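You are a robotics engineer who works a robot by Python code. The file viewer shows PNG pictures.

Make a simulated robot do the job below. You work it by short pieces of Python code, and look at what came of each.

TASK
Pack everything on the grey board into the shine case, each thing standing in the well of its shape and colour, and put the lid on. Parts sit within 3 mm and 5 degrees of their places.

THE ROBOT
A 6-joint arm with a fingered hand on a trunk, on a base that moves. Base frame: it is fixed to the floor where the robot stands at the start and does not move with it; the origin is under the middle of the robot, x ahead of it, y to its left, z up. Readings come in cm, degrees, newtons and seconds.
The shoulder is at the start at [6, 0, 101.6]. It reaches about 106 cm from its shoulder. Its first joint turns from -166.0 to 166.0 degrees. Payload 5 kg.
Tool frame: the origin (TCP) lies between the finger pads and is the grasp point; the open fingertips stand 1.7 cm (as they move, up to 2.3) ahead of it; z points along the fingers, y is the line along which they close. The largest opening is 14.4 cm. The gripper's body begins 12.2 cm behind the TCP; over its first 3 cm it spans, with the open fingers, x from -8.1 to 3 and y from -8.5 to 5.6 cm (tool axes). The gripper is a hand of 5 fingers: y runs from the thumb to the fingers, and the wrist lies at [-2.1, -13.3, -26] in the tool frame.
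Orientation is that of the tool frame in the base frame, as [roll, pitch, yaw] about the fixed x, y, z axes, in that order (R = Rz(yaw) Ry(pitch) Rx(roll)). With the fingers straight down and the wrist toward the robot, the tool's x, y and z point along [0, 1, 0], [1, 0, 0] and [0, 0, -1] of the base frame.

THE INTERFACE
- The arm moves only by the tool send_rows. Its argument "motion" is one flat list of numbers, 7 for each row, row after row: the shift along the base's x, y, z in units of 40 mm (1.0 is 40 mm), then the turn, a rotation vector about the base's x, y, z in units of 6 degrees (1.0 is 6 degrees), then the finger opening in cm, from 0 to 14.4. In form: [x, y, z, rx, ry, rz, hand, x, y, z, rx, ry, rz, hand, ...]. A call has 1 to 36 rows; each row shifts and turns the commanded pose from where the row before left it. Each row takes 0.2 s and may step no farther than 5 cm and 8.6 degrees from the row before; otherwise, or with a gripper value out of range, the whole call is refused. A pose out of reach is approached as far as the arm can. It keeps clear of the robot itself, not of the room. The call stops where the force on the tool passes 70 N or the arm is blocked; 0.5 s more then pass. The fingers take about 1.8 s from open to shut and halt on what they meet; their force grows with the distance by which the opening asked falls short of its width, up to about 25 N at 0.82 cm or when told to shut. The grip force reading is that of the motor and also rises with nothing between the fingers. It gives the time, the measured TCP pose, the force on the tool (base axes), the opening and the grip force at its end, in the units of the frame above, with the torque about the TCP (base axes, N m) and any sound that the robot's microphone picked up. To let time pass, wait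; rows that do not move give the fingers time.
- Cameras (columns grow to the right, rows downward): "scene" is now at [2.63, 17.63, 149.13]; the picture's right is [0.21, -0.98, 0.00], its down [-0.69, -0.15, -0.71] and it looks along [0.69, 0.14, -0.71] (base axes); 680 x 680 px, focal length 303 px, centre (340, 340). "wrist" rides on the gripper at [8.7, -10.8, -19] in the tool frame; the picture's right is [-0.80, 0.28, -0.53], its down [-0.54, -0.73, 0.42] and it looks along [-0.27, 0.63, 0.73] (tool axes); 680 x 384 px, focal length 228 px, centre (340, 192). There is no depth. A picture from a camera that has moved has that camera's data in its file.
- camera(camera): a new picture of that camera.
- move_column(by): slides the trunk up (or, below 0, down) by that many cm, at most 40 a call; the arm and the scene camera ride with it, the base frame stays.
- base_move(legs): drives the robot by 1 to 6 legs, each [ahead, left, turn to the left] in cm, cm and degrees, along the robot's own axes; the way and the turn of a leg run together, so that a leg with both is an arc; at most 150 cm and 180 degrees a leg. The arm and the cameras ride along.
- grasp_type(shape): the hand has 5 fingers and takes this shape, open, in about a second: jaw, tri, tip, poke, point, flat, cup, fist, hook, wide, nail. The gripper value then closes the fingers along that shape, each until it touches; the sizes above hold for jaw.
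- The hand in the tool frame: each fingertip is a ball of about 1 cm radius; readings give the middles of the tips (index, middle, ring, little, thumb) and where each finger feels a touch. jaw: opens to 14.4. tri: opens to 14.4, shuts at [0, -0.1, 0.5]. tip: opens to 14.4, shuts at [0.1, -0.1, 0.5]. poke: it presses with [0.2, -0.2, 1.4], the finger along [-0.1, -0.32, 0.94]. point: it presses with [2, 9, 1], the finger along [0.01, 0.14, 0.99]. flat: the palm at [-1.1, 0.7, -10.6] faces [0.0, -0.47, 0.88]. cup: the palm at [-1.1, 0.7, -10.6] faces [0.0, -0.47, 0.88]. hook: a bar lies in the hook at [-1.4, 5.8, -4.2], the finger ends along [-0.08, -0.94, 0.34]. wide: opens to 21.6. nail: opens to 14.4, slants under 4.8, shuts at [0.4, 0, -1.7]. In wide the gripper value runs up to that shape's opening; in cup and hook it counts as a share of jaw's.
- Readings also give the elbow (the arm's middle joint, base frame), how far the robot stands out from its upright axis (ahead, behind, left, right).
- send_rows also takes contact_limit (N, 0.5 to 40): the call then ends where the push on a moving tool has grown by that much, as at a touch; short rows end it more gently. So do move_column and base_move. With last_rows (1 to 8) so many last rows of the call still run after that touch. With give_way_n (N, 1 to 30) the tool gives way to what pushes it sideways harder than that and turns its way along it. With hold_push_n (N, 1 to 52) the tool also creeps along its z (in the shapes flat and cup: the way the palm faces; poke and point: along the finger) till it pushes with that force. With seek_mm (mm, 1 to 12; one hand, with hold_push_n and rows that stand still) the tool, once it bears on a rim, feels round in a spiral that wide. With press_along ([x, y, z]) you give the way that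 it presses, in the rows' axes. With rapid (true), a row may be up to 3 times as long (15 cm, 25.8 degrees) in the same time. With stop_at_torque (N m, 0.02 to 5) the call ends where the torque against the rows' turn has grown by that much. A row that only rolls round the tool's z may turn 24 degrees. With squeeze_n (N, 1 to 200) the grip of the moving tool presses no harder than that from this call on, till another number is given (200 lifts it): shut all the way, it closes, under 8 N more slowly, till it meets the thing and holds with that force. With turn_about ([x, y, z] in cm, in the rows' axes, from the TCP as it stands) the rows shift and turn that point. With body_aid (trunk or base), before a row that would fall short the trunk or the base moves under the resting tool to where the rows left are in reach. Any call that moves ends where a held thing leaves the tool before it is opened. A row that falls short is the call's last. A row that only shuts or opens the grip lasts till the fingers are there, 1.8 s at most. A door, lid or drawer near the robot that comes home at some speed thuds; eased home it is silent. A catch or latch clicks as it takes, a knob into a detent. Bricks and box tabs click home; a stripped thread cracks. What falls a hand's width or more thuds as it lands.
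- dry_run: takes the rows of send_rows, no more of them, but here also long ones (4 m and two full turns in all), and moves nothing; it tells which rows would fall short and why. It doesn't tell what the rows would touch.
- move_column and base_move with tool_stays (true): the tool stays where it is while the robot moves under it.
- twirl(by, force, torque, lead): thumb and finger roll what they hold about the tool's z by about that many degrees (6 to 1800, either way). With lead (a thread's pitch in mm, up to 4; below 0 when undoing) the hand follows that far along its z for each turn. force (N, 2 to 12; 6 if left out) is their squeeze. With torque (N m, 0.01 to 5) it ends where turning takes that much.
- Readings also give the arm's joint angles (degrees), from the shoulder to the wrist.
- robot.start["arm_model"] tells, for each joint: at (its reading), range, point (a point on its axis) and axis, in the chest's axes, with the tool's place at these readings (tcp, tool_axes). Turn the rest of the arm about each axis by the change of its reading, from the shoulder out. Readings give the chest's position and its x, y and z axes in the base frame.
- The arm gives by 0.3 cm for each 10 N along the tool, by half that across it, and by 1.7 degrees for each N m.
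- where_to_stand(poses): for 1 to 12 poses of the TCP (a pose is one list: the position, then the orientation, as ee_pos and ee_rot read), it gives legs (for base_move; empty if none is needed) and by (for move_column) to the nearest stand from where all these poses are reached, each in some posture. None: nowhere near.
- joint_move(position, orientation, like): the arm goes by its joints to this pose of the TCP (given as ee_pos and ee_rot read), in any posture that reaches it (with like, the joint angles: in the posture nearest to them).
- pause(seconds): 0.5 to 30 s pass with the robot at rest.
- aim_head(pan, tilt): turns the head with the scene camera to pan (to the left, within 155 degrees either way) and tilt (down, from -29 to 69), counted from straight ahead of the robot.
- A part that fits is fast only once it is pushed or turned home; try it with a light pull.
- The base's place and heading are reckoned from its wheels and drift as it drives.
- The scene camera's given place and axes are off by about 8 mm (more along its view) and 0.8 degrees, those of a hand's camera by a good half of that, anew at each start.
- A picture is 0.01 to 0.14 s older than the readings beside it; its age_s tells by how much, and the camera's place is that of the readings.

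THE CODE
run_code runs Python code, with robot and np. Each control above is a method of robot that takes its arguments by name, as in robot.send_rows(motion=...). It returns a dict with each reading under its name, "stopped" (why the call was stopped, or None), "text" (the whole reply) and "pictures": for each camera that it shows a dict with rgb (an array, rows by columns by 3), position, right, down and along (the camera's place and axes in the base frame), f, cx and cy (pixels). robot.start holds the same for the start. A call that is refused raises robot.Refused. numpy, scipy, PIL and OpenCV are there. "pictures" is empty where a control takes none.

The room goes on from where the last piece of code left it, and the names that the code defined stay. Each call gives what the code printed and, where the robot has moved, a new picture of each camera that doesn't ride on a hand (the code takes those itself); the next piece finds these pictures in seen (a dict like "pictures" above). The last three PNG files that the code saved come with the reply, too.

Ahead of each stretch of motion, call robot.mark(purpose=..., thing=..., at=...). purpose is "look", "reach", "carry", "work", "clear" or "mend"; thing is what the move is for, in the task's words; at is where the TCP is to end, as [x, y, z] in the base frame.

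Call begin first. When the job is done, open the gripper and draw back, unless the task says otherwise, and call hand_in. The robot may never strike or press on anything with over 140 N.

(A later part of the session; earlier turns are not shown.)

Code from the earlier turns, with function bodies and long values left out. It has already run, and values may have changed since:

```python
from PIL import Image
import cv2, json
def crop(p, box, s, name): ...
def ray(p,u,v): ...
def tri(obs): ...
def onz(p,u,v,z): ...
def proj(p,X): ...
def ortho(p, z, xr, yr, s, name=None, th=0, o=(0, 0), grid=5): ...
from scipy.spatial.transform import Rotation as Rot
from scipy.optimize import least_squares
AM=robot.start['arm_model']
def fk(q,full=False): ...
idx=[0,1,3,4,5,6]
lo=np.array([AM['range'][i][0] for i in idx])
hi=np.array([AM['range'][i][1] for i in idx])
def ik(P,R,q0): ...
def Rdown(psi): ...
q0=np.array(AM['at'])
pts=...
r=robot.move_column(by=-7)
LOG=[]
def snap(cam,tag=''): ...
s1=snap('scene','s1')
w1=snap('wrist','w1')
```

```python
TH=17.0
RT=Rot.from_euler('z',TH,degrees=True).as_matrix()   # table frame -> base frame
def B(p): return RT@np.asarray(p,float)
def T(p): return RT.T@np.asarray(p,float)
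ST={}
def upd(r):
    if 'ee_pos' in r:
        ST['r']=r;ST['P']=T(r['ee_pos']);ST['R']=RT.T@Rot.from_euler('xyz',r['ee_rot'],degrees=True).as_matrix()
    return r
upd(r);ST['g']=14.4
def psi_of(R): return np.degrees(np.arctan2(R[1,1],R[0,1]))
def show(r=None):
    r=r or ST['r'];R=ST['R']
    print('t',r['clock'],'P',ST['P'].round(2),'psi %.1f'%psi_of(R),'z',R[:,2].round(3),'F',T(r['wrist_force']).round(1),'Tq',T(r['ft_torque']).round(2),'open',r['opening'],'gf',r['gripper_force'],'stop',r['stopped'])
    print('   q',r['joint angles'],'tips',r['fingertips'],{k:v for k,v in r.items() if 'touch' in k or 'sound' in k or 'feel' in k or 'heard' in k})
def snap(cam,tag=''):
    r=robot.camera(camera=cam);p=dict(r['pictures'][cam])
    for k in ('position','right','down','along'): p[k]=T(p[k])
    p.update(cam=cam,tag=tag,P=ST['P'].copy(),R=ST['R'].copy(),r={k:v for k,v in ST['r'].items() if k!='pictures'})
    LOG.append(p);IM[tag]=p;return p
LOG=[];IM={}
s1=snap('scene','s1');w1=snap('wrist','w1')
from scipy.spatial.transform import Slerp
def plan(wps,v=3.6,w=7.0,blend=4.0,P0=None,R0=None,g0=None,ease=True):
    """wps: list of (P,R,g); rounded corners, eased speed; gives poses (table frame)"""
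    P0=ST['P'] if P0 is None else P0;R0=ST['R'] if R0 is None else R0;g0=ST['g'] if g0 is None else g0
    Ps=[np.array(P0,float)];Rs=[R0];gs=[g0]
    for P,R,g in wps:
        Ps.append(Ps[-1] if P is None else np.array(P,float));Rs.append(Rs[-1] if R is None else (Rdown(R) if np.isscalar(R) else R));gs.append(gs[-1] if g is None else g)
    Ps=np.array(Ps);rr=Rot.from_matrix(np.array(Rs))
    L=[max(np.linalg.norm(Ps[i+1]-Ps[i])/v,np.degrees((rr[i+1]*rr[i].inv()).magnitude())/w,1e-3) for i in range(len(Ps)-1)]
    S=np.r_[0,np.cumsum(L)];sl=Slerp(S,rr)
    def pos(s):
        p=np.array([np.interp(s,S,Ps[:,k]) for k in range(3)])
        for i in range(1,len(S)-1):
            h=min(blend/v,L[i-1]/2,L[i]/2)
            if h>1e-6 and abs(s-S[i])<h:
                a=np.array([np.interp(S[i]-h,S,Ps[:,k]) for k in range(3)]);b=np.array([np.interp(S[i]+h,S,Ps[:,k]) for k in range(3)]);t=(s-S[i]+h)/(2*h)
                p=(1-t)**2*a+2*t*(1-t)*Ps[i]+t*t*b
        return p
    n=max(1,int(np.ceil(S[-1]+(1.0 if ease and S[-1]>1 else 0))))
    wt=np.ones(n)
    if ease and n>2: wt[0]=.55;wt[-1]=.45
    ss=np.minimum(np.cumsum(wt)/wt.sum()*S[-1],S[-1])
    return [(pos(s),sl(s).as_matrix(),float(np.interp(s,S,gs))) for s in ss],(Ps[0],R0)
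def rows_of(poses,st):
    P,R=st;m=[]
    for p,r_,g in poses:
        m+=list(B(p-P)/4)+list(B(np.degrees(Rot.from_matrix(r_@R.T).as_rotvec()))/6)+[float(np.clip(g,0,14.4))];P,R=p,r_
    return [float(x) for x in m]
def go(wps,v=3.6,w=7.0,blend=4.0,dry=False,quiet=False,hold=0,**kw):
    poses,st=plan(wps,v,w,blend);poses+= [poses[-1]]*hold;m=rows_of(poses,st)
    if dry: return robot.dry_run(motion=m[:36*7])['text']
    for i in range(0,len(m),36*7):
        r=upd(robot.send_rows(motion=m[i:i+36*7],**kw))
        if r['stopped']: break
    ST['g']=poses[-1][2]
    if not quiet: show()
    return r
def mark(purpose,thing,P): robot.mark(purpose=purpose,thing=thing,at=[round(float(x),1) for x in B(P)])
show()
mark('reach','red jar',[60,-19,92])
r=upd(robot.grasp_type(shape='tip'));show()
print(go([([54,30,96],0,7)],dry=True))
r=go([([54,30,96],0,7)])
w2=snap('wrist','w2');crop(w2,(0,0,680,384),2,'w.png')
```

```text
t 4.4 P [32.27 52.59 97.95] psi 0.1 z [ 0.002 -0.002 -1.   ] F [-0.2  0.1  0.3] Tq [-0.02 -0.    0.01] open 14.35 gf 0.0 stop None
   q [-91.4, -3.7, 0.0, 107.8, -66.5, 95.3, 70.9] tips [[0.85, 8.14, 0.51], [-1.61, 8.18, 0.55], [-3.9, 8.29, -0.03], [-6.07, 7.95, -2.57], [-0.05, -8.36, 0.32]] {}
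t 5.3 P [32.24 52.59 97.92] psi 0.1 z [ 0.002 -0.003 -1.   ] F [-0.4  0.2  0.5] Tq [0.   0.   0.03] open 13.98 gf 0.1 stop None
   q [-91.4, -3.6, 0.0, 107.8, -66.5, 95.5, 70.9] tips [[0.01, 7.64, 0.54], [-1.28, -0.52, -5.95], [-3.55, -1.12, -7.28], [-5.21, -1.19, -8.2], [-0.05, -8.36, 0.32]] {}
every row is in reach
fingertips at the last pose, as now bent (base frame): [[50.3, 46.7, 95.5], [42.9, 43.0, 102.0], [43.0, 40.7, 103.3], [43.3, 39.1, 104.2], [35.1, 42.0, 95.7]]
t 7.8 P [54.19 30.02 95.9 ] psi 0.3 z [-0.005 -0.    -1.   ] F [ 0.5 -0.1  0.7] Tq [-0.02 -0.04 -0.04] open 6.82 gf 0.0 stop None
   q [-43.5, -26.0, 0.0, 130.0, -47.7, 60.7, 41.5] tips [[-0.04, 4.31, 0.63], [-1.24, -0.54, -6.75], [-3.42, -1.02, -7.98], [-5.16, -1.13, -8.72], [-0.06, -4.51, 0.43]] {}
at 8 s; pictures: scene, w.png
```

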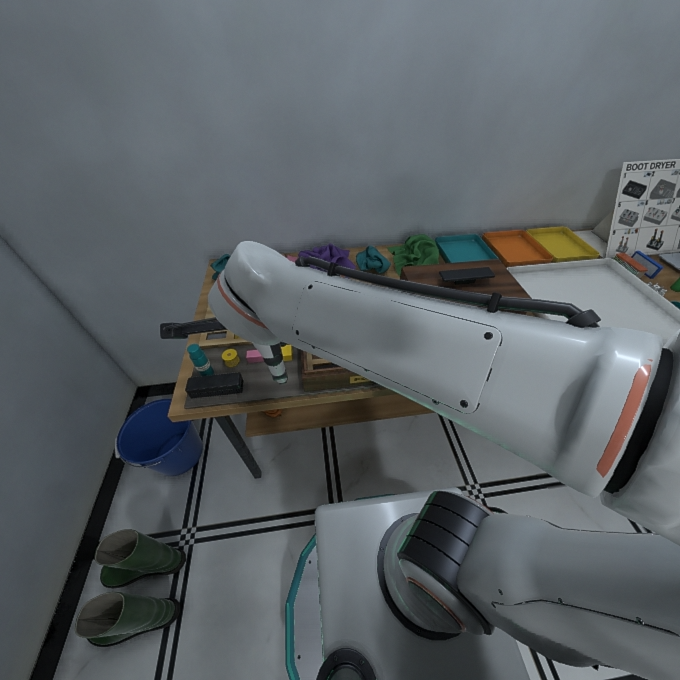

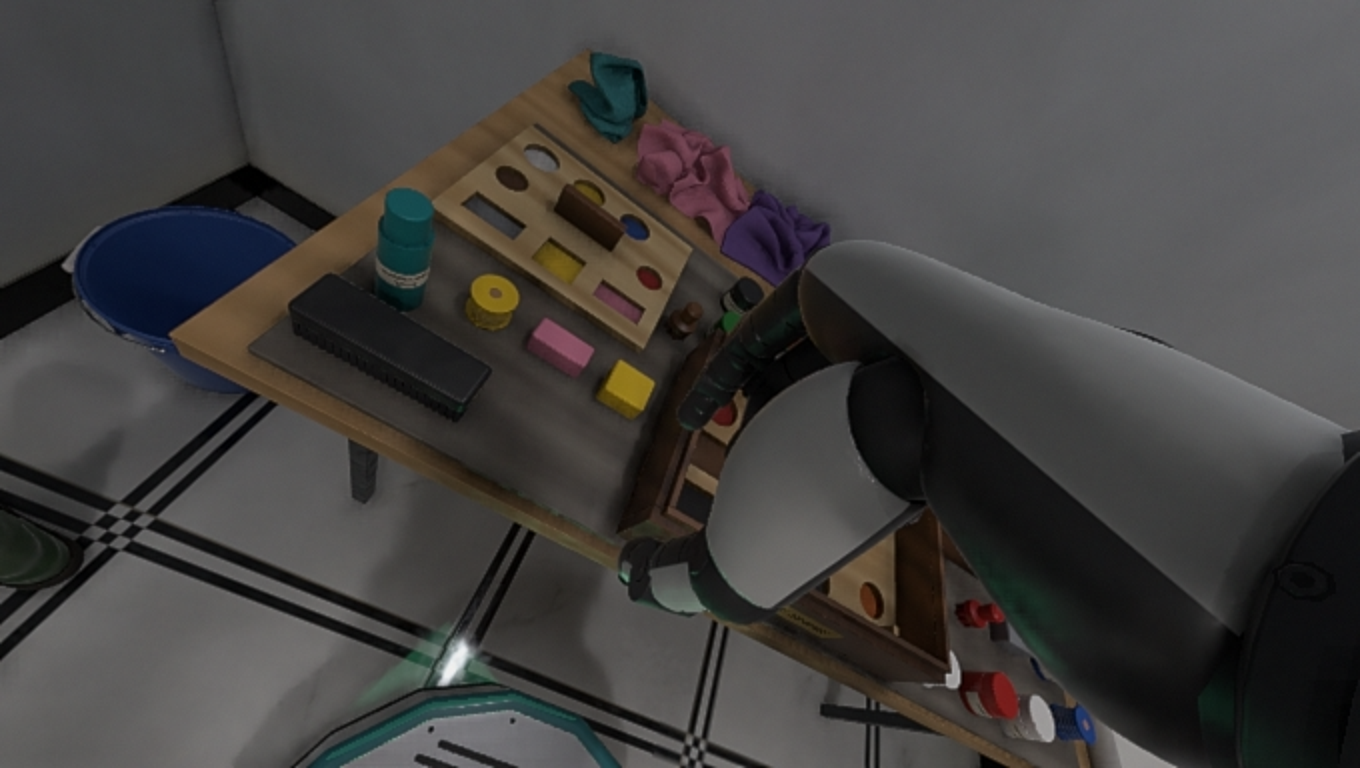

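```python
r=go([([70,6,96],0,6.5)])
w3=snap('wrist','w3');crop(w3,(0,0,680,384),2,'a.png')
r=go([([68,-9,95],0,6.5)])
w4=snap('wrist','w4');crop(w4,(0,0,680,384),2,'b.png')
```

```text
t 10.2 P [69.99  5.97 96.07] psi -0.1 z [ 0.     0.003 -1.   ] F [-0.5  0.7 -0.2] Tq [-0.02 -0.03  0.01] open 6.59 gf 0.1 stop None
   q [6.7, -12.1, 0.0, 118.5, -4.5, 43.0, -21.5] tips [[-0.04, 4.31, 0.63], [-1.22, -0.44, -6.59], [-3.53, -1.06, -7.82], [-5.17, -1.2, -8.77], [0.0, -4.42, 0.38]] {}
t 11.8 P [67.8  -9.07 95.03] psi -0.0 z [ 0.002  0.005 -1.   ] F [-0.5 -0.  -0.4] Tq [-0.03  0.02  0.01] open 6.59 gf 0.1 stop None
   q [29.5, -7.6, 0.0, 115.8, 13.9, 48.5, -57.1] tips [[-0.04, 4.31, 0.63], [-1.22, -0.44, -6.59], [-3.53, -1.06, -7.82], [-5.17, -1.2, -8.77], [0.0, -4.42, 0.38]] {}
at 12 s; pictures: scene, a.png, b.png
```

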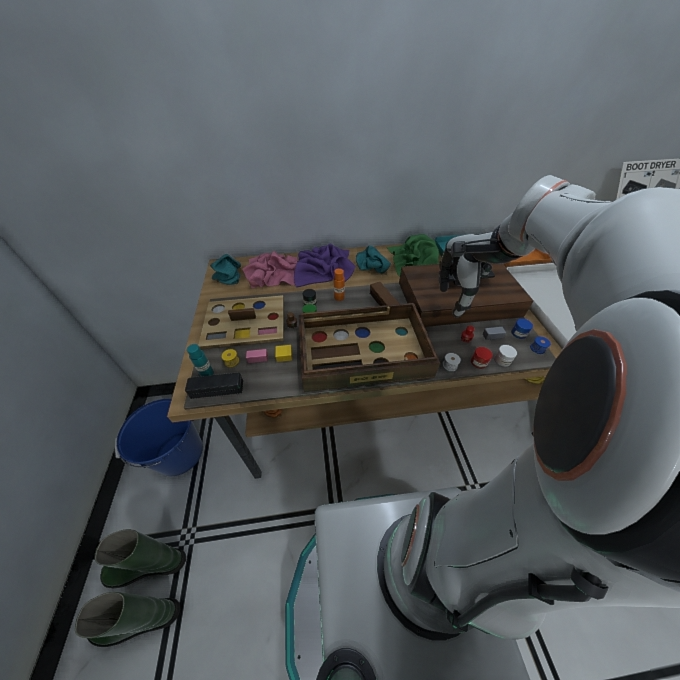

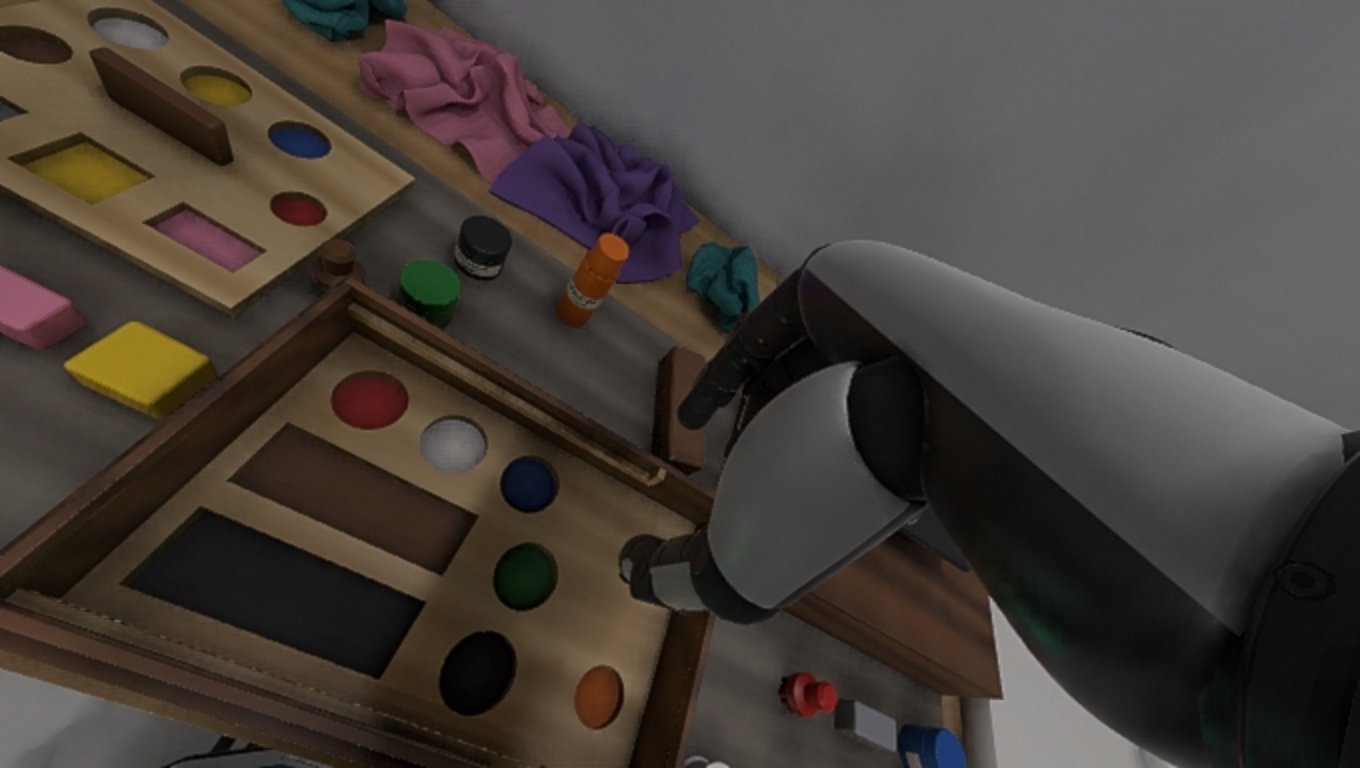

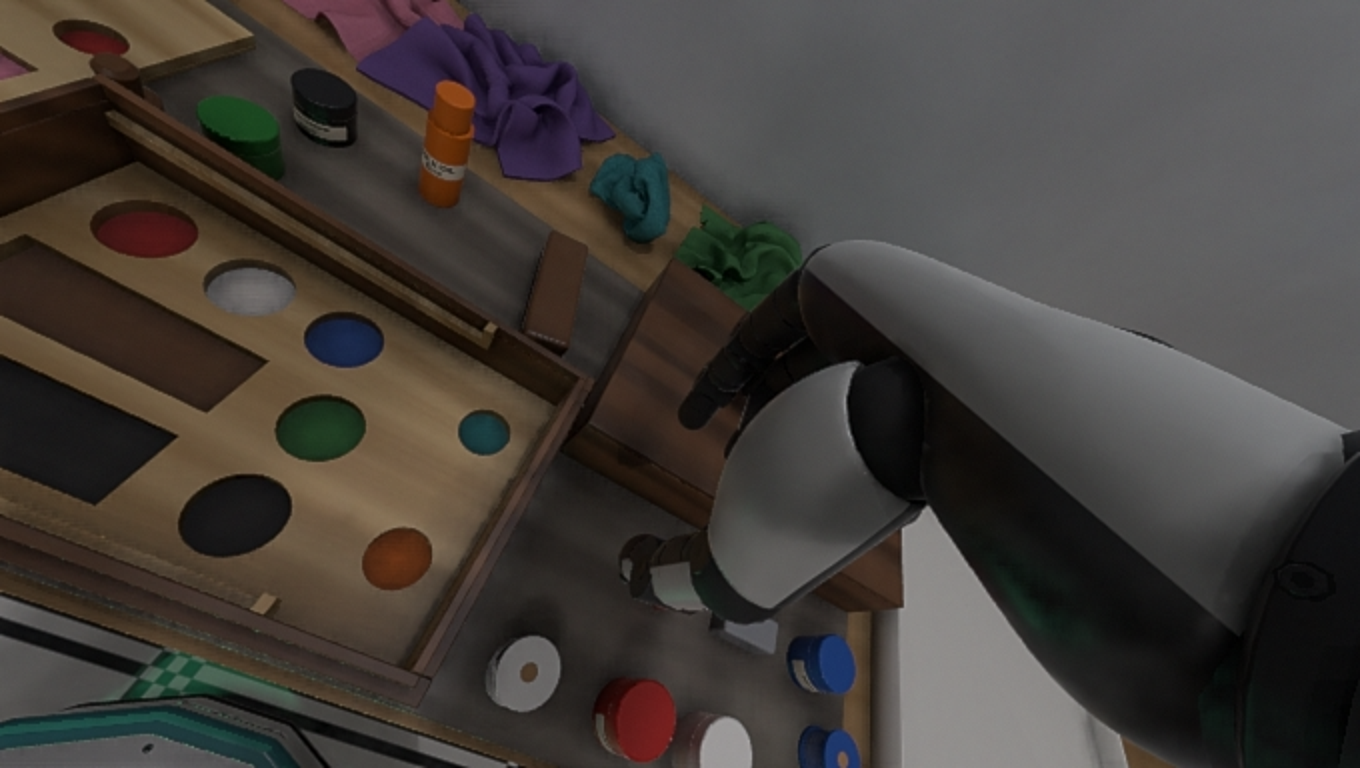

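```python
s2=snap('scene','s2')
def view(p,box,s,name,gam=0.7,pts=None,lines=None,tick=20):
    a=np.asarray(p['rgb']).astype(float)/255;a=(a**gam*255).astype(np.uint8)
    im=Image.fromarray(a).crop(box);im=np.array(im.resize((int(im.width*s),int(im.height*s)),Image.BICUBIC))
    if tick:
        for u in range(int(np.ceil(box[0]/tick)*tick),box[2],tick):
            x=int((u-box[0])*s);cv2.line(im,(x,0),(x,8),(255,255,0),1);cv2.putText(im,str(u),(x+2,18),0,.4,(255,255,0),1)
        for v_ in range(int(np.ceil(box[1]/tick)*tick),box[3],tick):
            y=int((v_-box[1])*s);cv2.line(im,(0,y),(8,y),(255,255,0),1);cv2.putText(im,str(v_),(10,y+4),0,.4,(255,255,0),1)
    cv=lambda q:(int(round(((q[0]-box[0])*s-.5)*16)),int(round(((q[1]-box[1])*s-.5)*16)))
    for L in (lines or []):
        col=(0,255,255)
        if isinstance(L,tuple): L,col=L
        for i in range(len(L)-1):
            if np.abs(L[i:i+2]).max()<3000: cv2.line(im,cv(L[i]),cv(L[i+1]),col,1,cv2.LINE_AA,4)
    for q in (pts if pts is not None else []):
        if np.abs(q).max()<3000: cv2.circle(im,cv(q),24,(255,0,255),-1,cv2.LINE_AA,4)
    if name: Image.fromarray(im).save(name)
    return im
view(w3,(0,100,380,384),4,'a.png');view(w4,(0,20,340,384),3.5,'b.png');view(s2,(175,255,565,410),4,'c.png');
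```

```text
at 12 s; pictures: a.png, b.png, c.png
```

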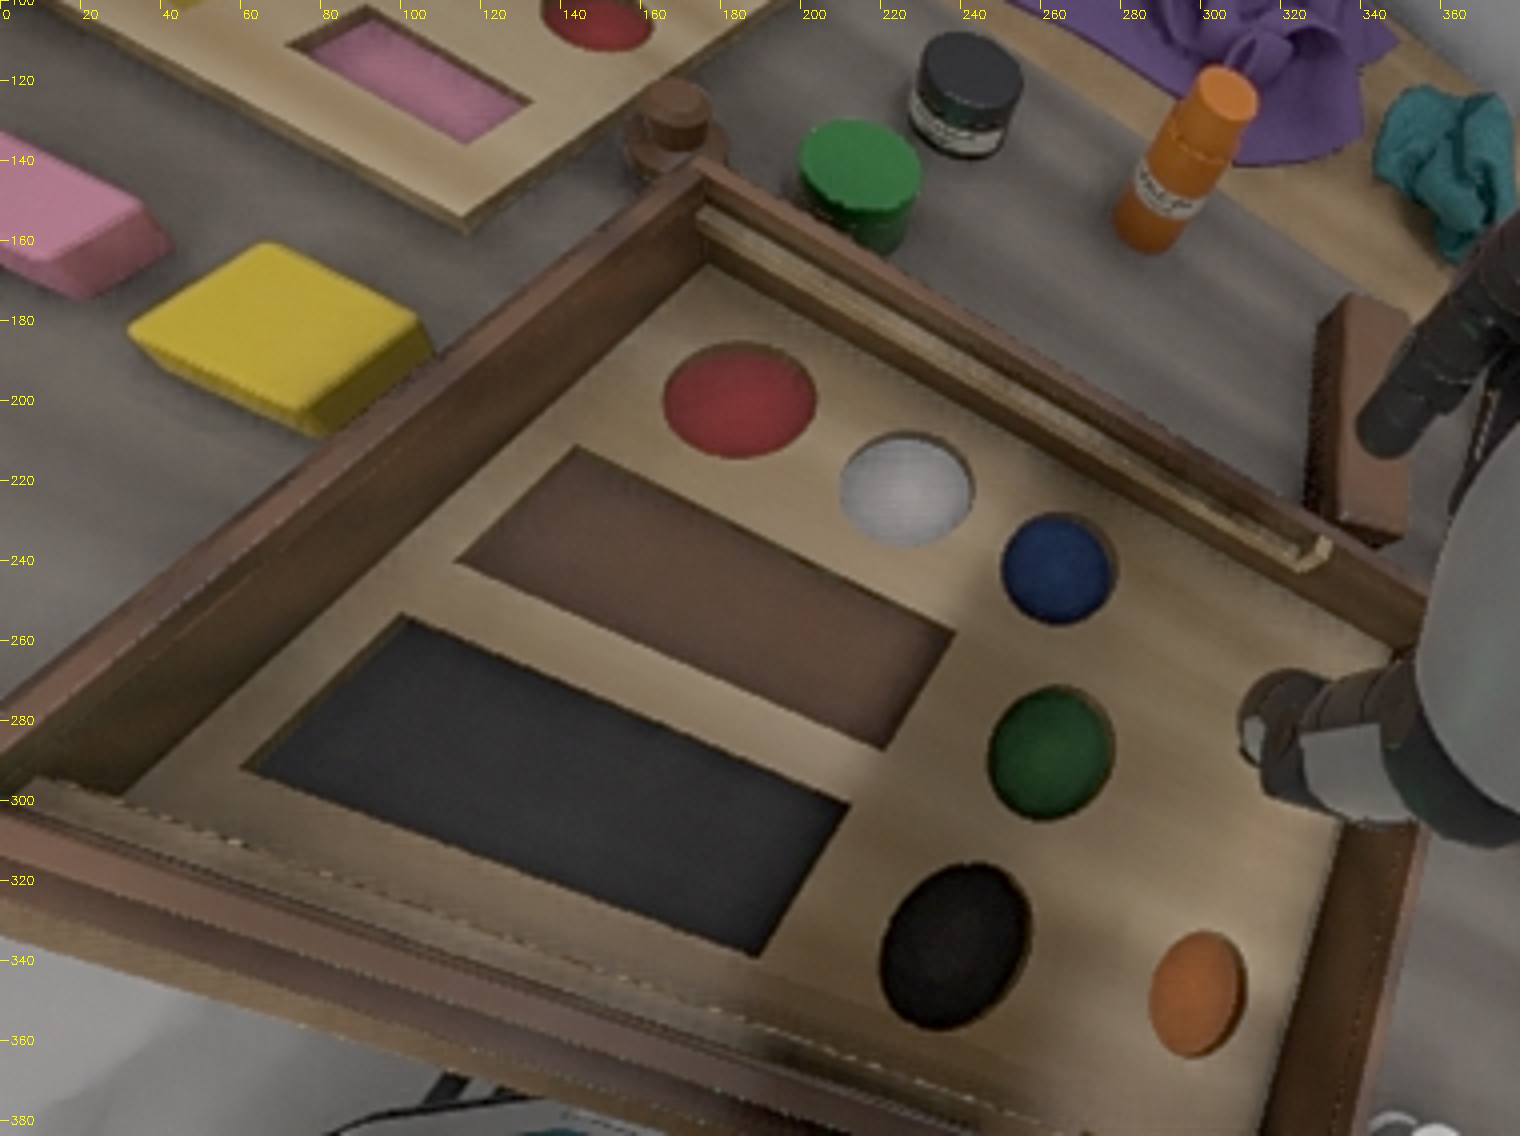

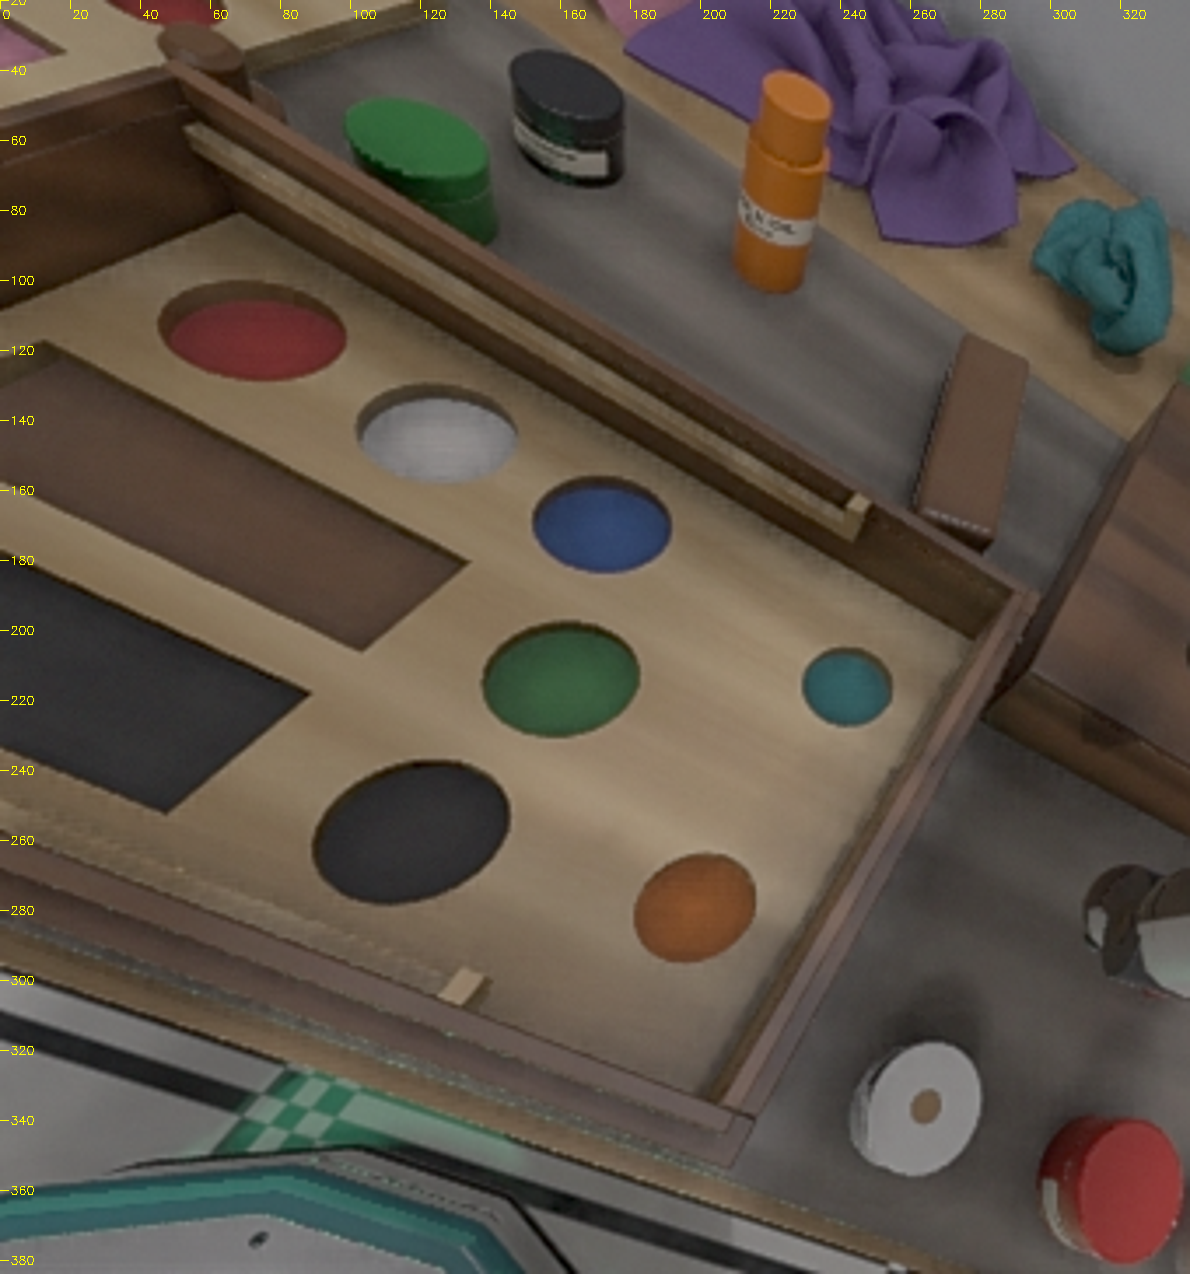

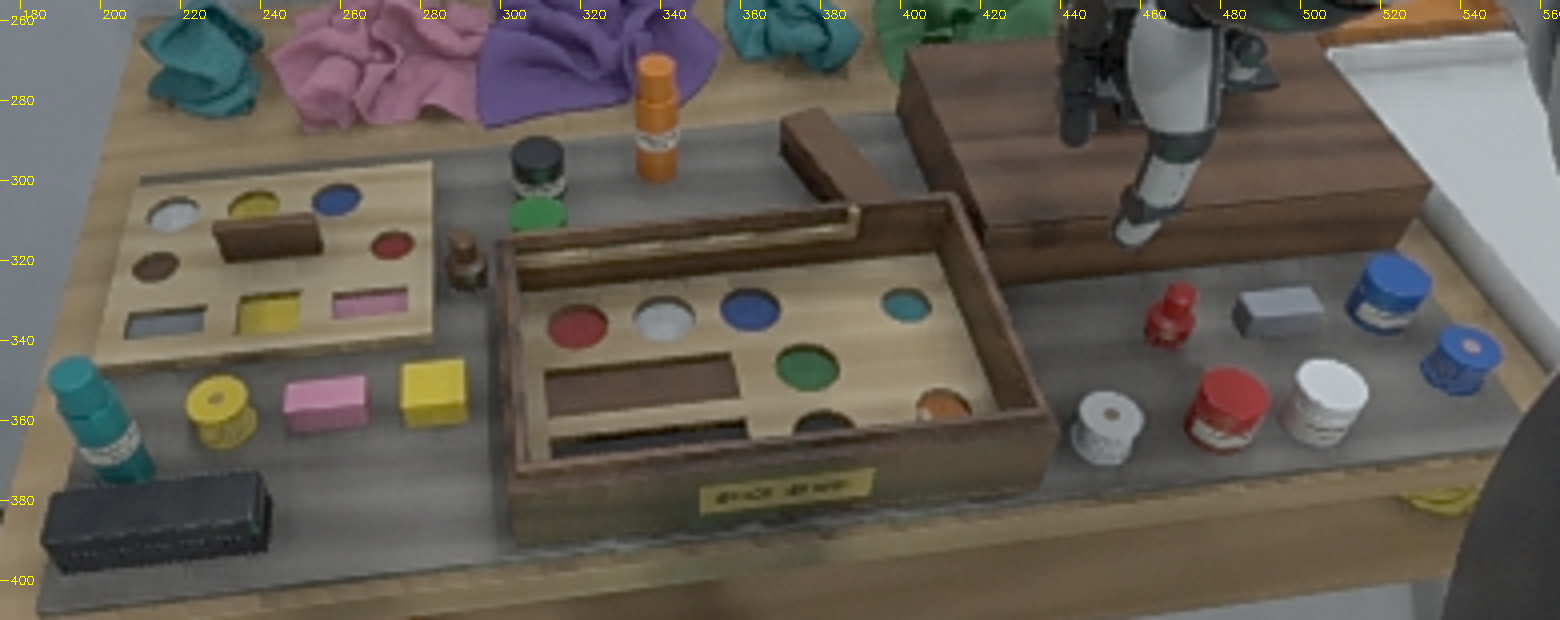

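```python
view(w2,(110,40,400,280),5,'a.png');view(w3,(0,0,260,200),5,'b.png');view(w4,(220,260,480,384),5,'c.png');
```

```text
at 12 s; pictures: a.png, b.png, c.png
```

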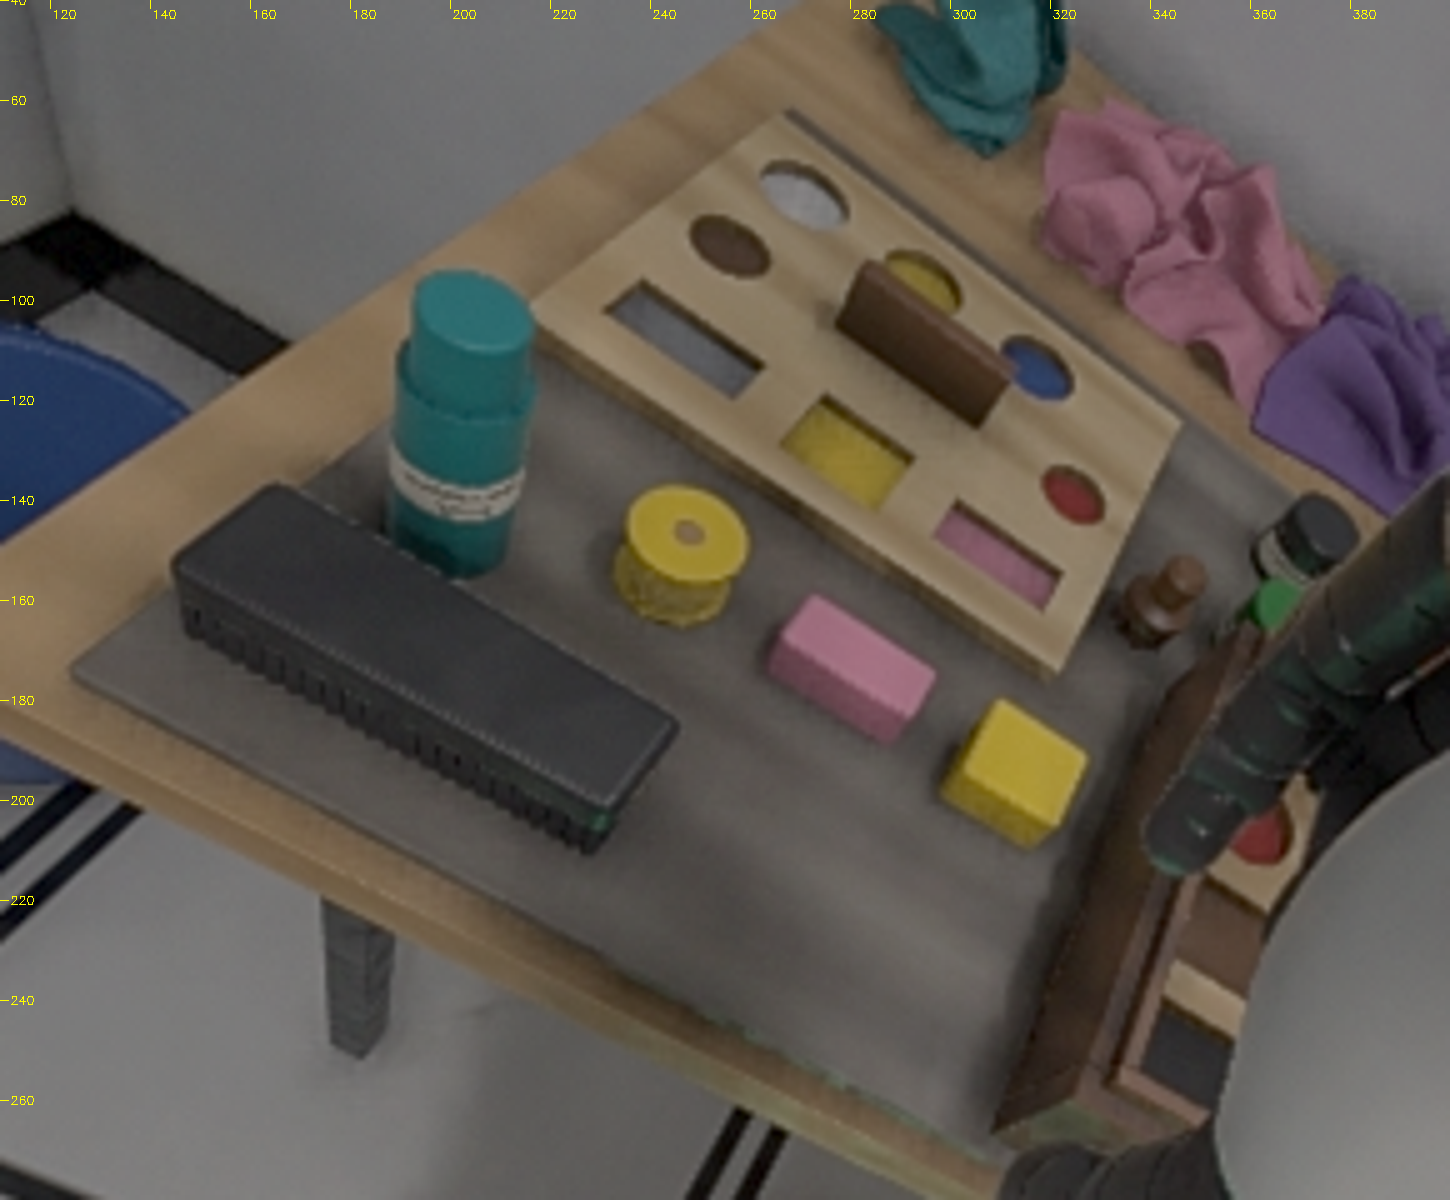

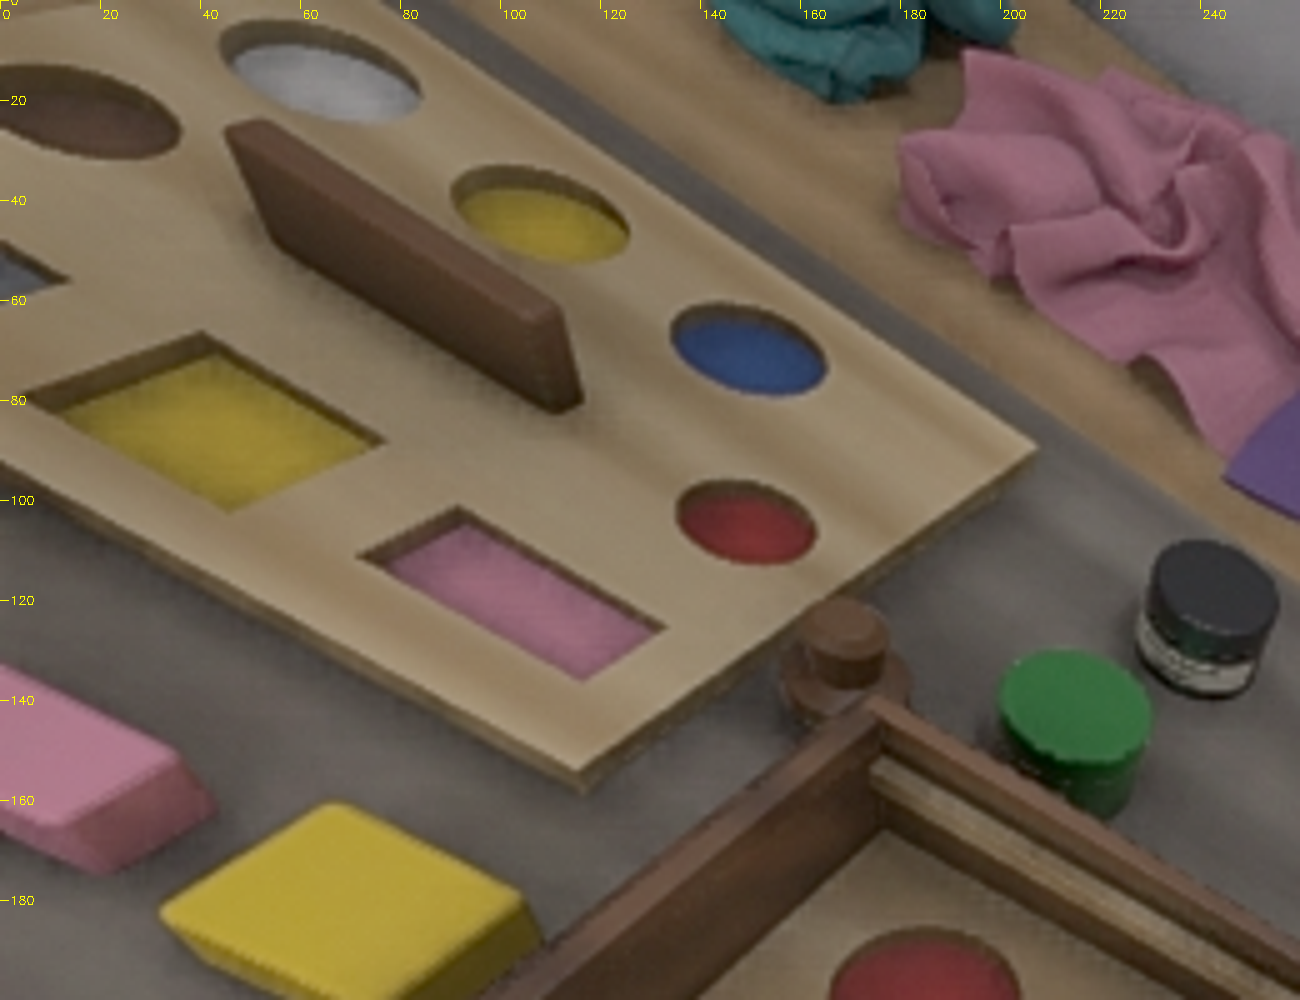

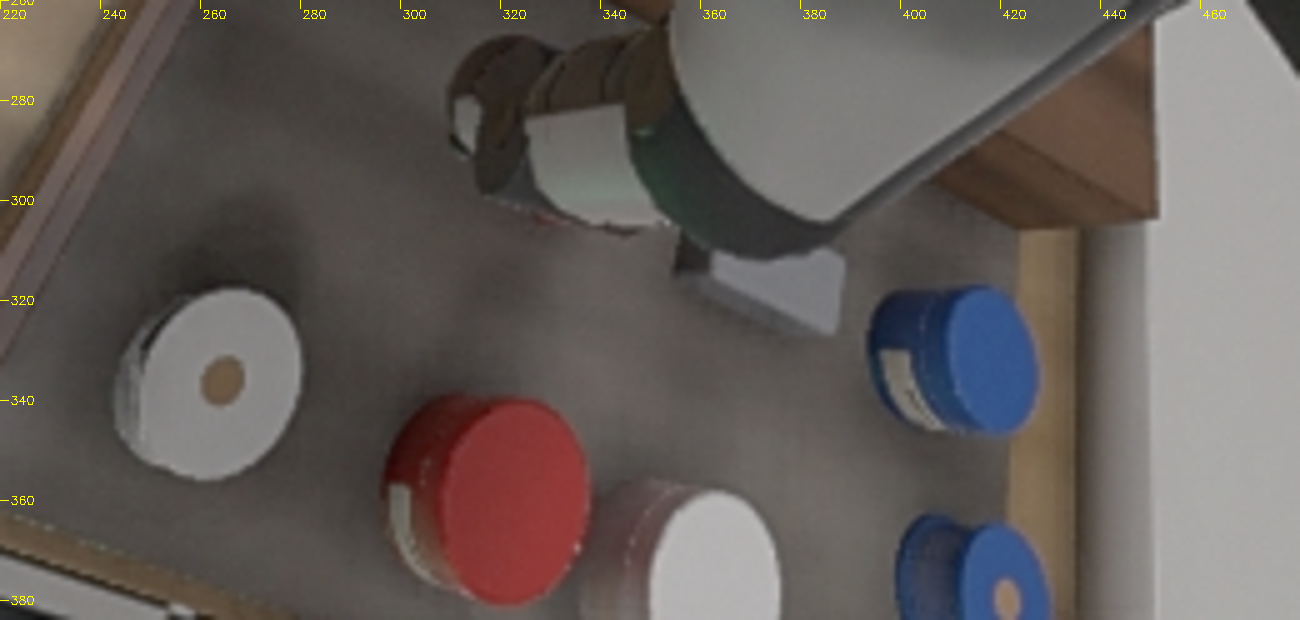

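```python
OBS=[]
def add(tag,box,s,d):
    for n,(x,y) in d.items(): OBS.append((tag,n,box[0]+x/s,box[1]+y/s))
add('w3',(0,100),4,dict(wred=(740,400),wwhite=(906,489),wblue=(1059,568),wgreen=(1051,753),wblack=(956,946),worange=(1198,994),brBL=(577,444),brBR=(957,632),brFR=(885,752),brFL=(454,561),bkBL=(402,611),bkBR=(851,804),bkFR=(758,958),bkFL=(240,769),inBL=(708,264),jgreen=(860,165),jblack=(971,69),borange=(1227,95),rimBL=(700,157),stopB=(1322,546)))
add('w4',(0,20),3.5,dict(wred=(252,330),wwhite=(437,433),wblue=(602,524),wgreen=(561,679),wblack=(412,832),worange=(695,907),wteal=(847,686),brBL=(45,340),brBR=(471,562),brFR=(362,652),bkBR=(311,693),bkFR=(166,814),inBL=(241,213),inBR=(974,640),jgreen=(417,139),jblack=(567,86),borange=(797,98),rimBL=(172,60),rimBR=(1038,593),rimFR=(752,1117),stopB=(858,500)))
add('w4',(220,260),5,dict(swhite=(222,381),jred=(516,501),jblue=(992,360),sblue=(1007,599),jwhite=(715,585)))
add('s2',(175,255),4,dict(wred=(578,326),wwhite=(665,318),wblue=(750,309),wgreen=(807,367),wteal=(906,305),brBL=(544,370),brBR=(735,351),brFR=(741,398),brFL=(547,417),bkBL=(550,438),bkBR=(746,419),inBR=(940,252),jgreen=(538,213),jblack=(538,153),borange=(656,65),swhite=(1111,413),jred=(1232,392),jwhite=(1331,385),jblue=(1395,274),sblue=(1471,346),syellow=(217,398),bteal=(72,374),rimBL=(498,235),rimBR=(953,192),rimFR=(1047,414),rimFL=(510,472),
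   twhite=(173,213),tbrown=(156,267),tblue=(336,199),tred=(392,244),trBR=(433,162),trFR=(432,332),tyBL=(240,296),tyBR=(300,291),tpBL=(333,291),tpBR=(408,286),tgBL=(127,311),tgBR=(207,304),boardFL=(36,612)))
add('w2',(110,40),5,dict(twhite=(805,195),tbrown=(730,246),tblue=(1037,367),tred=(1074,495),trBR=(1183,424),trFR=(1058,670),tyBL=(826,393),tyBR=(916,457),tpBL=(957,499),tpBR=(1064,571),tgBL=(643,280),tgBR=(766,364),syellow=(688,532),bteal=(473,311),boardFL=(72,672),rimFL=(1116,1076)))
add('w3',(0,0),5,dict(twhite=(321,71),tblue=(749,348),tred=(747,521),trBR=(1039,447),trFR=(581,772),tyBL=(202,330),tyBR=(387,441),tpBL=(458,505),tpBR=(667,628),tgBR=(72,279)))
def camfix(p,cw,cs):
    c=cw if p['cam']=='wrist' else cs
    M=np.array([p['right'],p['down'],p['along']]).T
    u,_,vt=np.linalg.svd(M);M=u@vt
    M2=M@Rot.from_rotvec(np.radians(c[3:6])).as_matrix()
    q=dict(p);q.update(position=p['position']+M@c[:3],right=M2[:,0],down=M2[:,1],along=M2[:,2],f=p['f']*(1+(c[6] if len(c)>6 else 0)));return q
names=sorted({o[1] for o in OBS})
X0=np.array([tri([(IM[t],u,v) for t,m,u,v in OBS if m==n])[0] for n in names])
def resid(x):
    cw,cs=x[:7],x[7:14];X=dict(zip(names,x[14:].reshape(-1,3)));C={t:camfix(IM[t],cw,cs) for t in {o[0] for o in OBS}}
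    r=[(proj(C[t],X[n])-[u,v])/.4 for t,n,u,v in OBS]
    fl=[X[n][2] for n in names if n[0]=='w' or n[:2] in('br','bk','in')]
    return np.r_[np.concatenate(r),cw[:3]/.3,cw[3:6]/.35,cw[6]/.002,cs[:3]/.6,cs[3:6]/.6,cs[6]/.002,(np.array(fl)-np.mean(fl))/.05]
s=least_squares(resid,np.r_[np.zeros(14),X0.ravel()],loss='soft_l1')
cw,cs=s.x[:7],s.x[7:14];X=dict(zip(names,s.x[14:].reshape(-1,3)))
print(cw.round(3),cs.round(3),np.sqrt(np.mean(s.fun[:2*len(OBS)]**2))*.4)
for n in names: print(n,X[n].round(2))
for i,o in enumerate(OBS):
    e=s.fun[2*i:2*i+2]*.4
    if np.hypot(*e)>.7: print(o,e.round(2))
c=camfix(w4,cw,cs)
tips=np.array(w4['r']['fingertips'])
view(w4,(280,160,420,320),6,'a.png',pts=list(proj(c,w4['P']+tips@w4['R'].T)))
c=camfix(s2,cw,cs)
view(s2,(410,230,520,340),8,'b.png',pts=list(proj(c,s2['P']+tips@s2['R'].T)));
```

```text
[ 0.047  0.061  0.019  0.294 -1.12   0.279  0.   ] [-0.434 -0.066  0.048 -0.346 -0.735  0.035 -0.   ] 0.22972461634865926
bkBL [62.03 25.19 82.41]
bkBR [62.15 13.01 82.39]
bkFL [57.99 25.12 82.41]
bkFR [58.2  12.94 82.4 ]
boardFL [54.79 54.79 80.28]
borange [87.98 15.6  90.37]
brBL [67.53 25.24 82.4 ]
brBR [67.67 13.04 82.4 ]
brFL [63.53 25.22 82.42]
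brFR [63.72 12.99 82.4 ]
bteal [65.06 51.9  88.78]
inBL [74.53 26.54 82.39]
inBR [74.97 -2.5  82.41]
jblack [86.93 24.73 84.28]
jblue [ 66.83 -30.65  84.93]
jgreen [79.89 24.88 84.45]
jred [ 58.83 -16.25  84.62]
jwhite [ 58.88 -22.54  84.26]
rimBL [74.96 27.1  87.52]
rimBR [75.89 -3.39 86.88]
rimFL [55.95 27.14 87.99]
rimFR [56.92 -3.73 86.74]
sblue [ 61.41 -33.42  83.47]
stopB [74.49  4.07 87.66]
swhite [58.77 -8.76 83.76]
syellow [67.08 45.55 83.14]
tblue [86.26 39.65 82.06]
tbrown [80.08 51.54 82.57]
tgBL [73.41 51.5  85.05]
tgBR [76.51 47.76 82.07]
tpBL [76.56 39.25 82.09]
tpBR [76.66 34.14 81.97]
trBR [89.73 32.59 82.  ]
trFR [72.12 32.45 81.89]
tred [80.85 35.37 82.04]
twhite [86.02 51.37 82.12]
tyBL [77.05 45.52 82.15]
tyBR [77.13 41.48 82.01]
wblack [60.03  8.36 82.41]
wblue [71.14 11.22 82.4 ]
wgreen [65.66  8.44 82.41]
worange [61.29  0.67 82.41]
wred [70.98 22.84 82.42]
wteal [70.3   0.79 82.4 ]
wwhite [71.04 17.01 82.4 ]
('s2', 'brBR', 358.75, 342.75) [-0.96 -0.06]
('s2', 'inBR', 410.0, 318.0) [-1.12 -0.02]
('s2', 'jgreen', 309.5, 308.25) [-0.16  0.71]
('s2', 'jblack', 309.5, 293.25) [-0.71 -0.03]
('s2', 'rimBL', 299.5, 313.75) [ 1.16 -0.01]
('s2', 'rimBR', 413.25, 303.0) [0.59 0.47]
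('s2', 'rimFR', 436.75, 358.5) [1.13 0.08]
('s2', 'rimFL', 302.5, 373.0) [ 0.12 -0.89]
at 12 s; pictures: a.png, b.png
```

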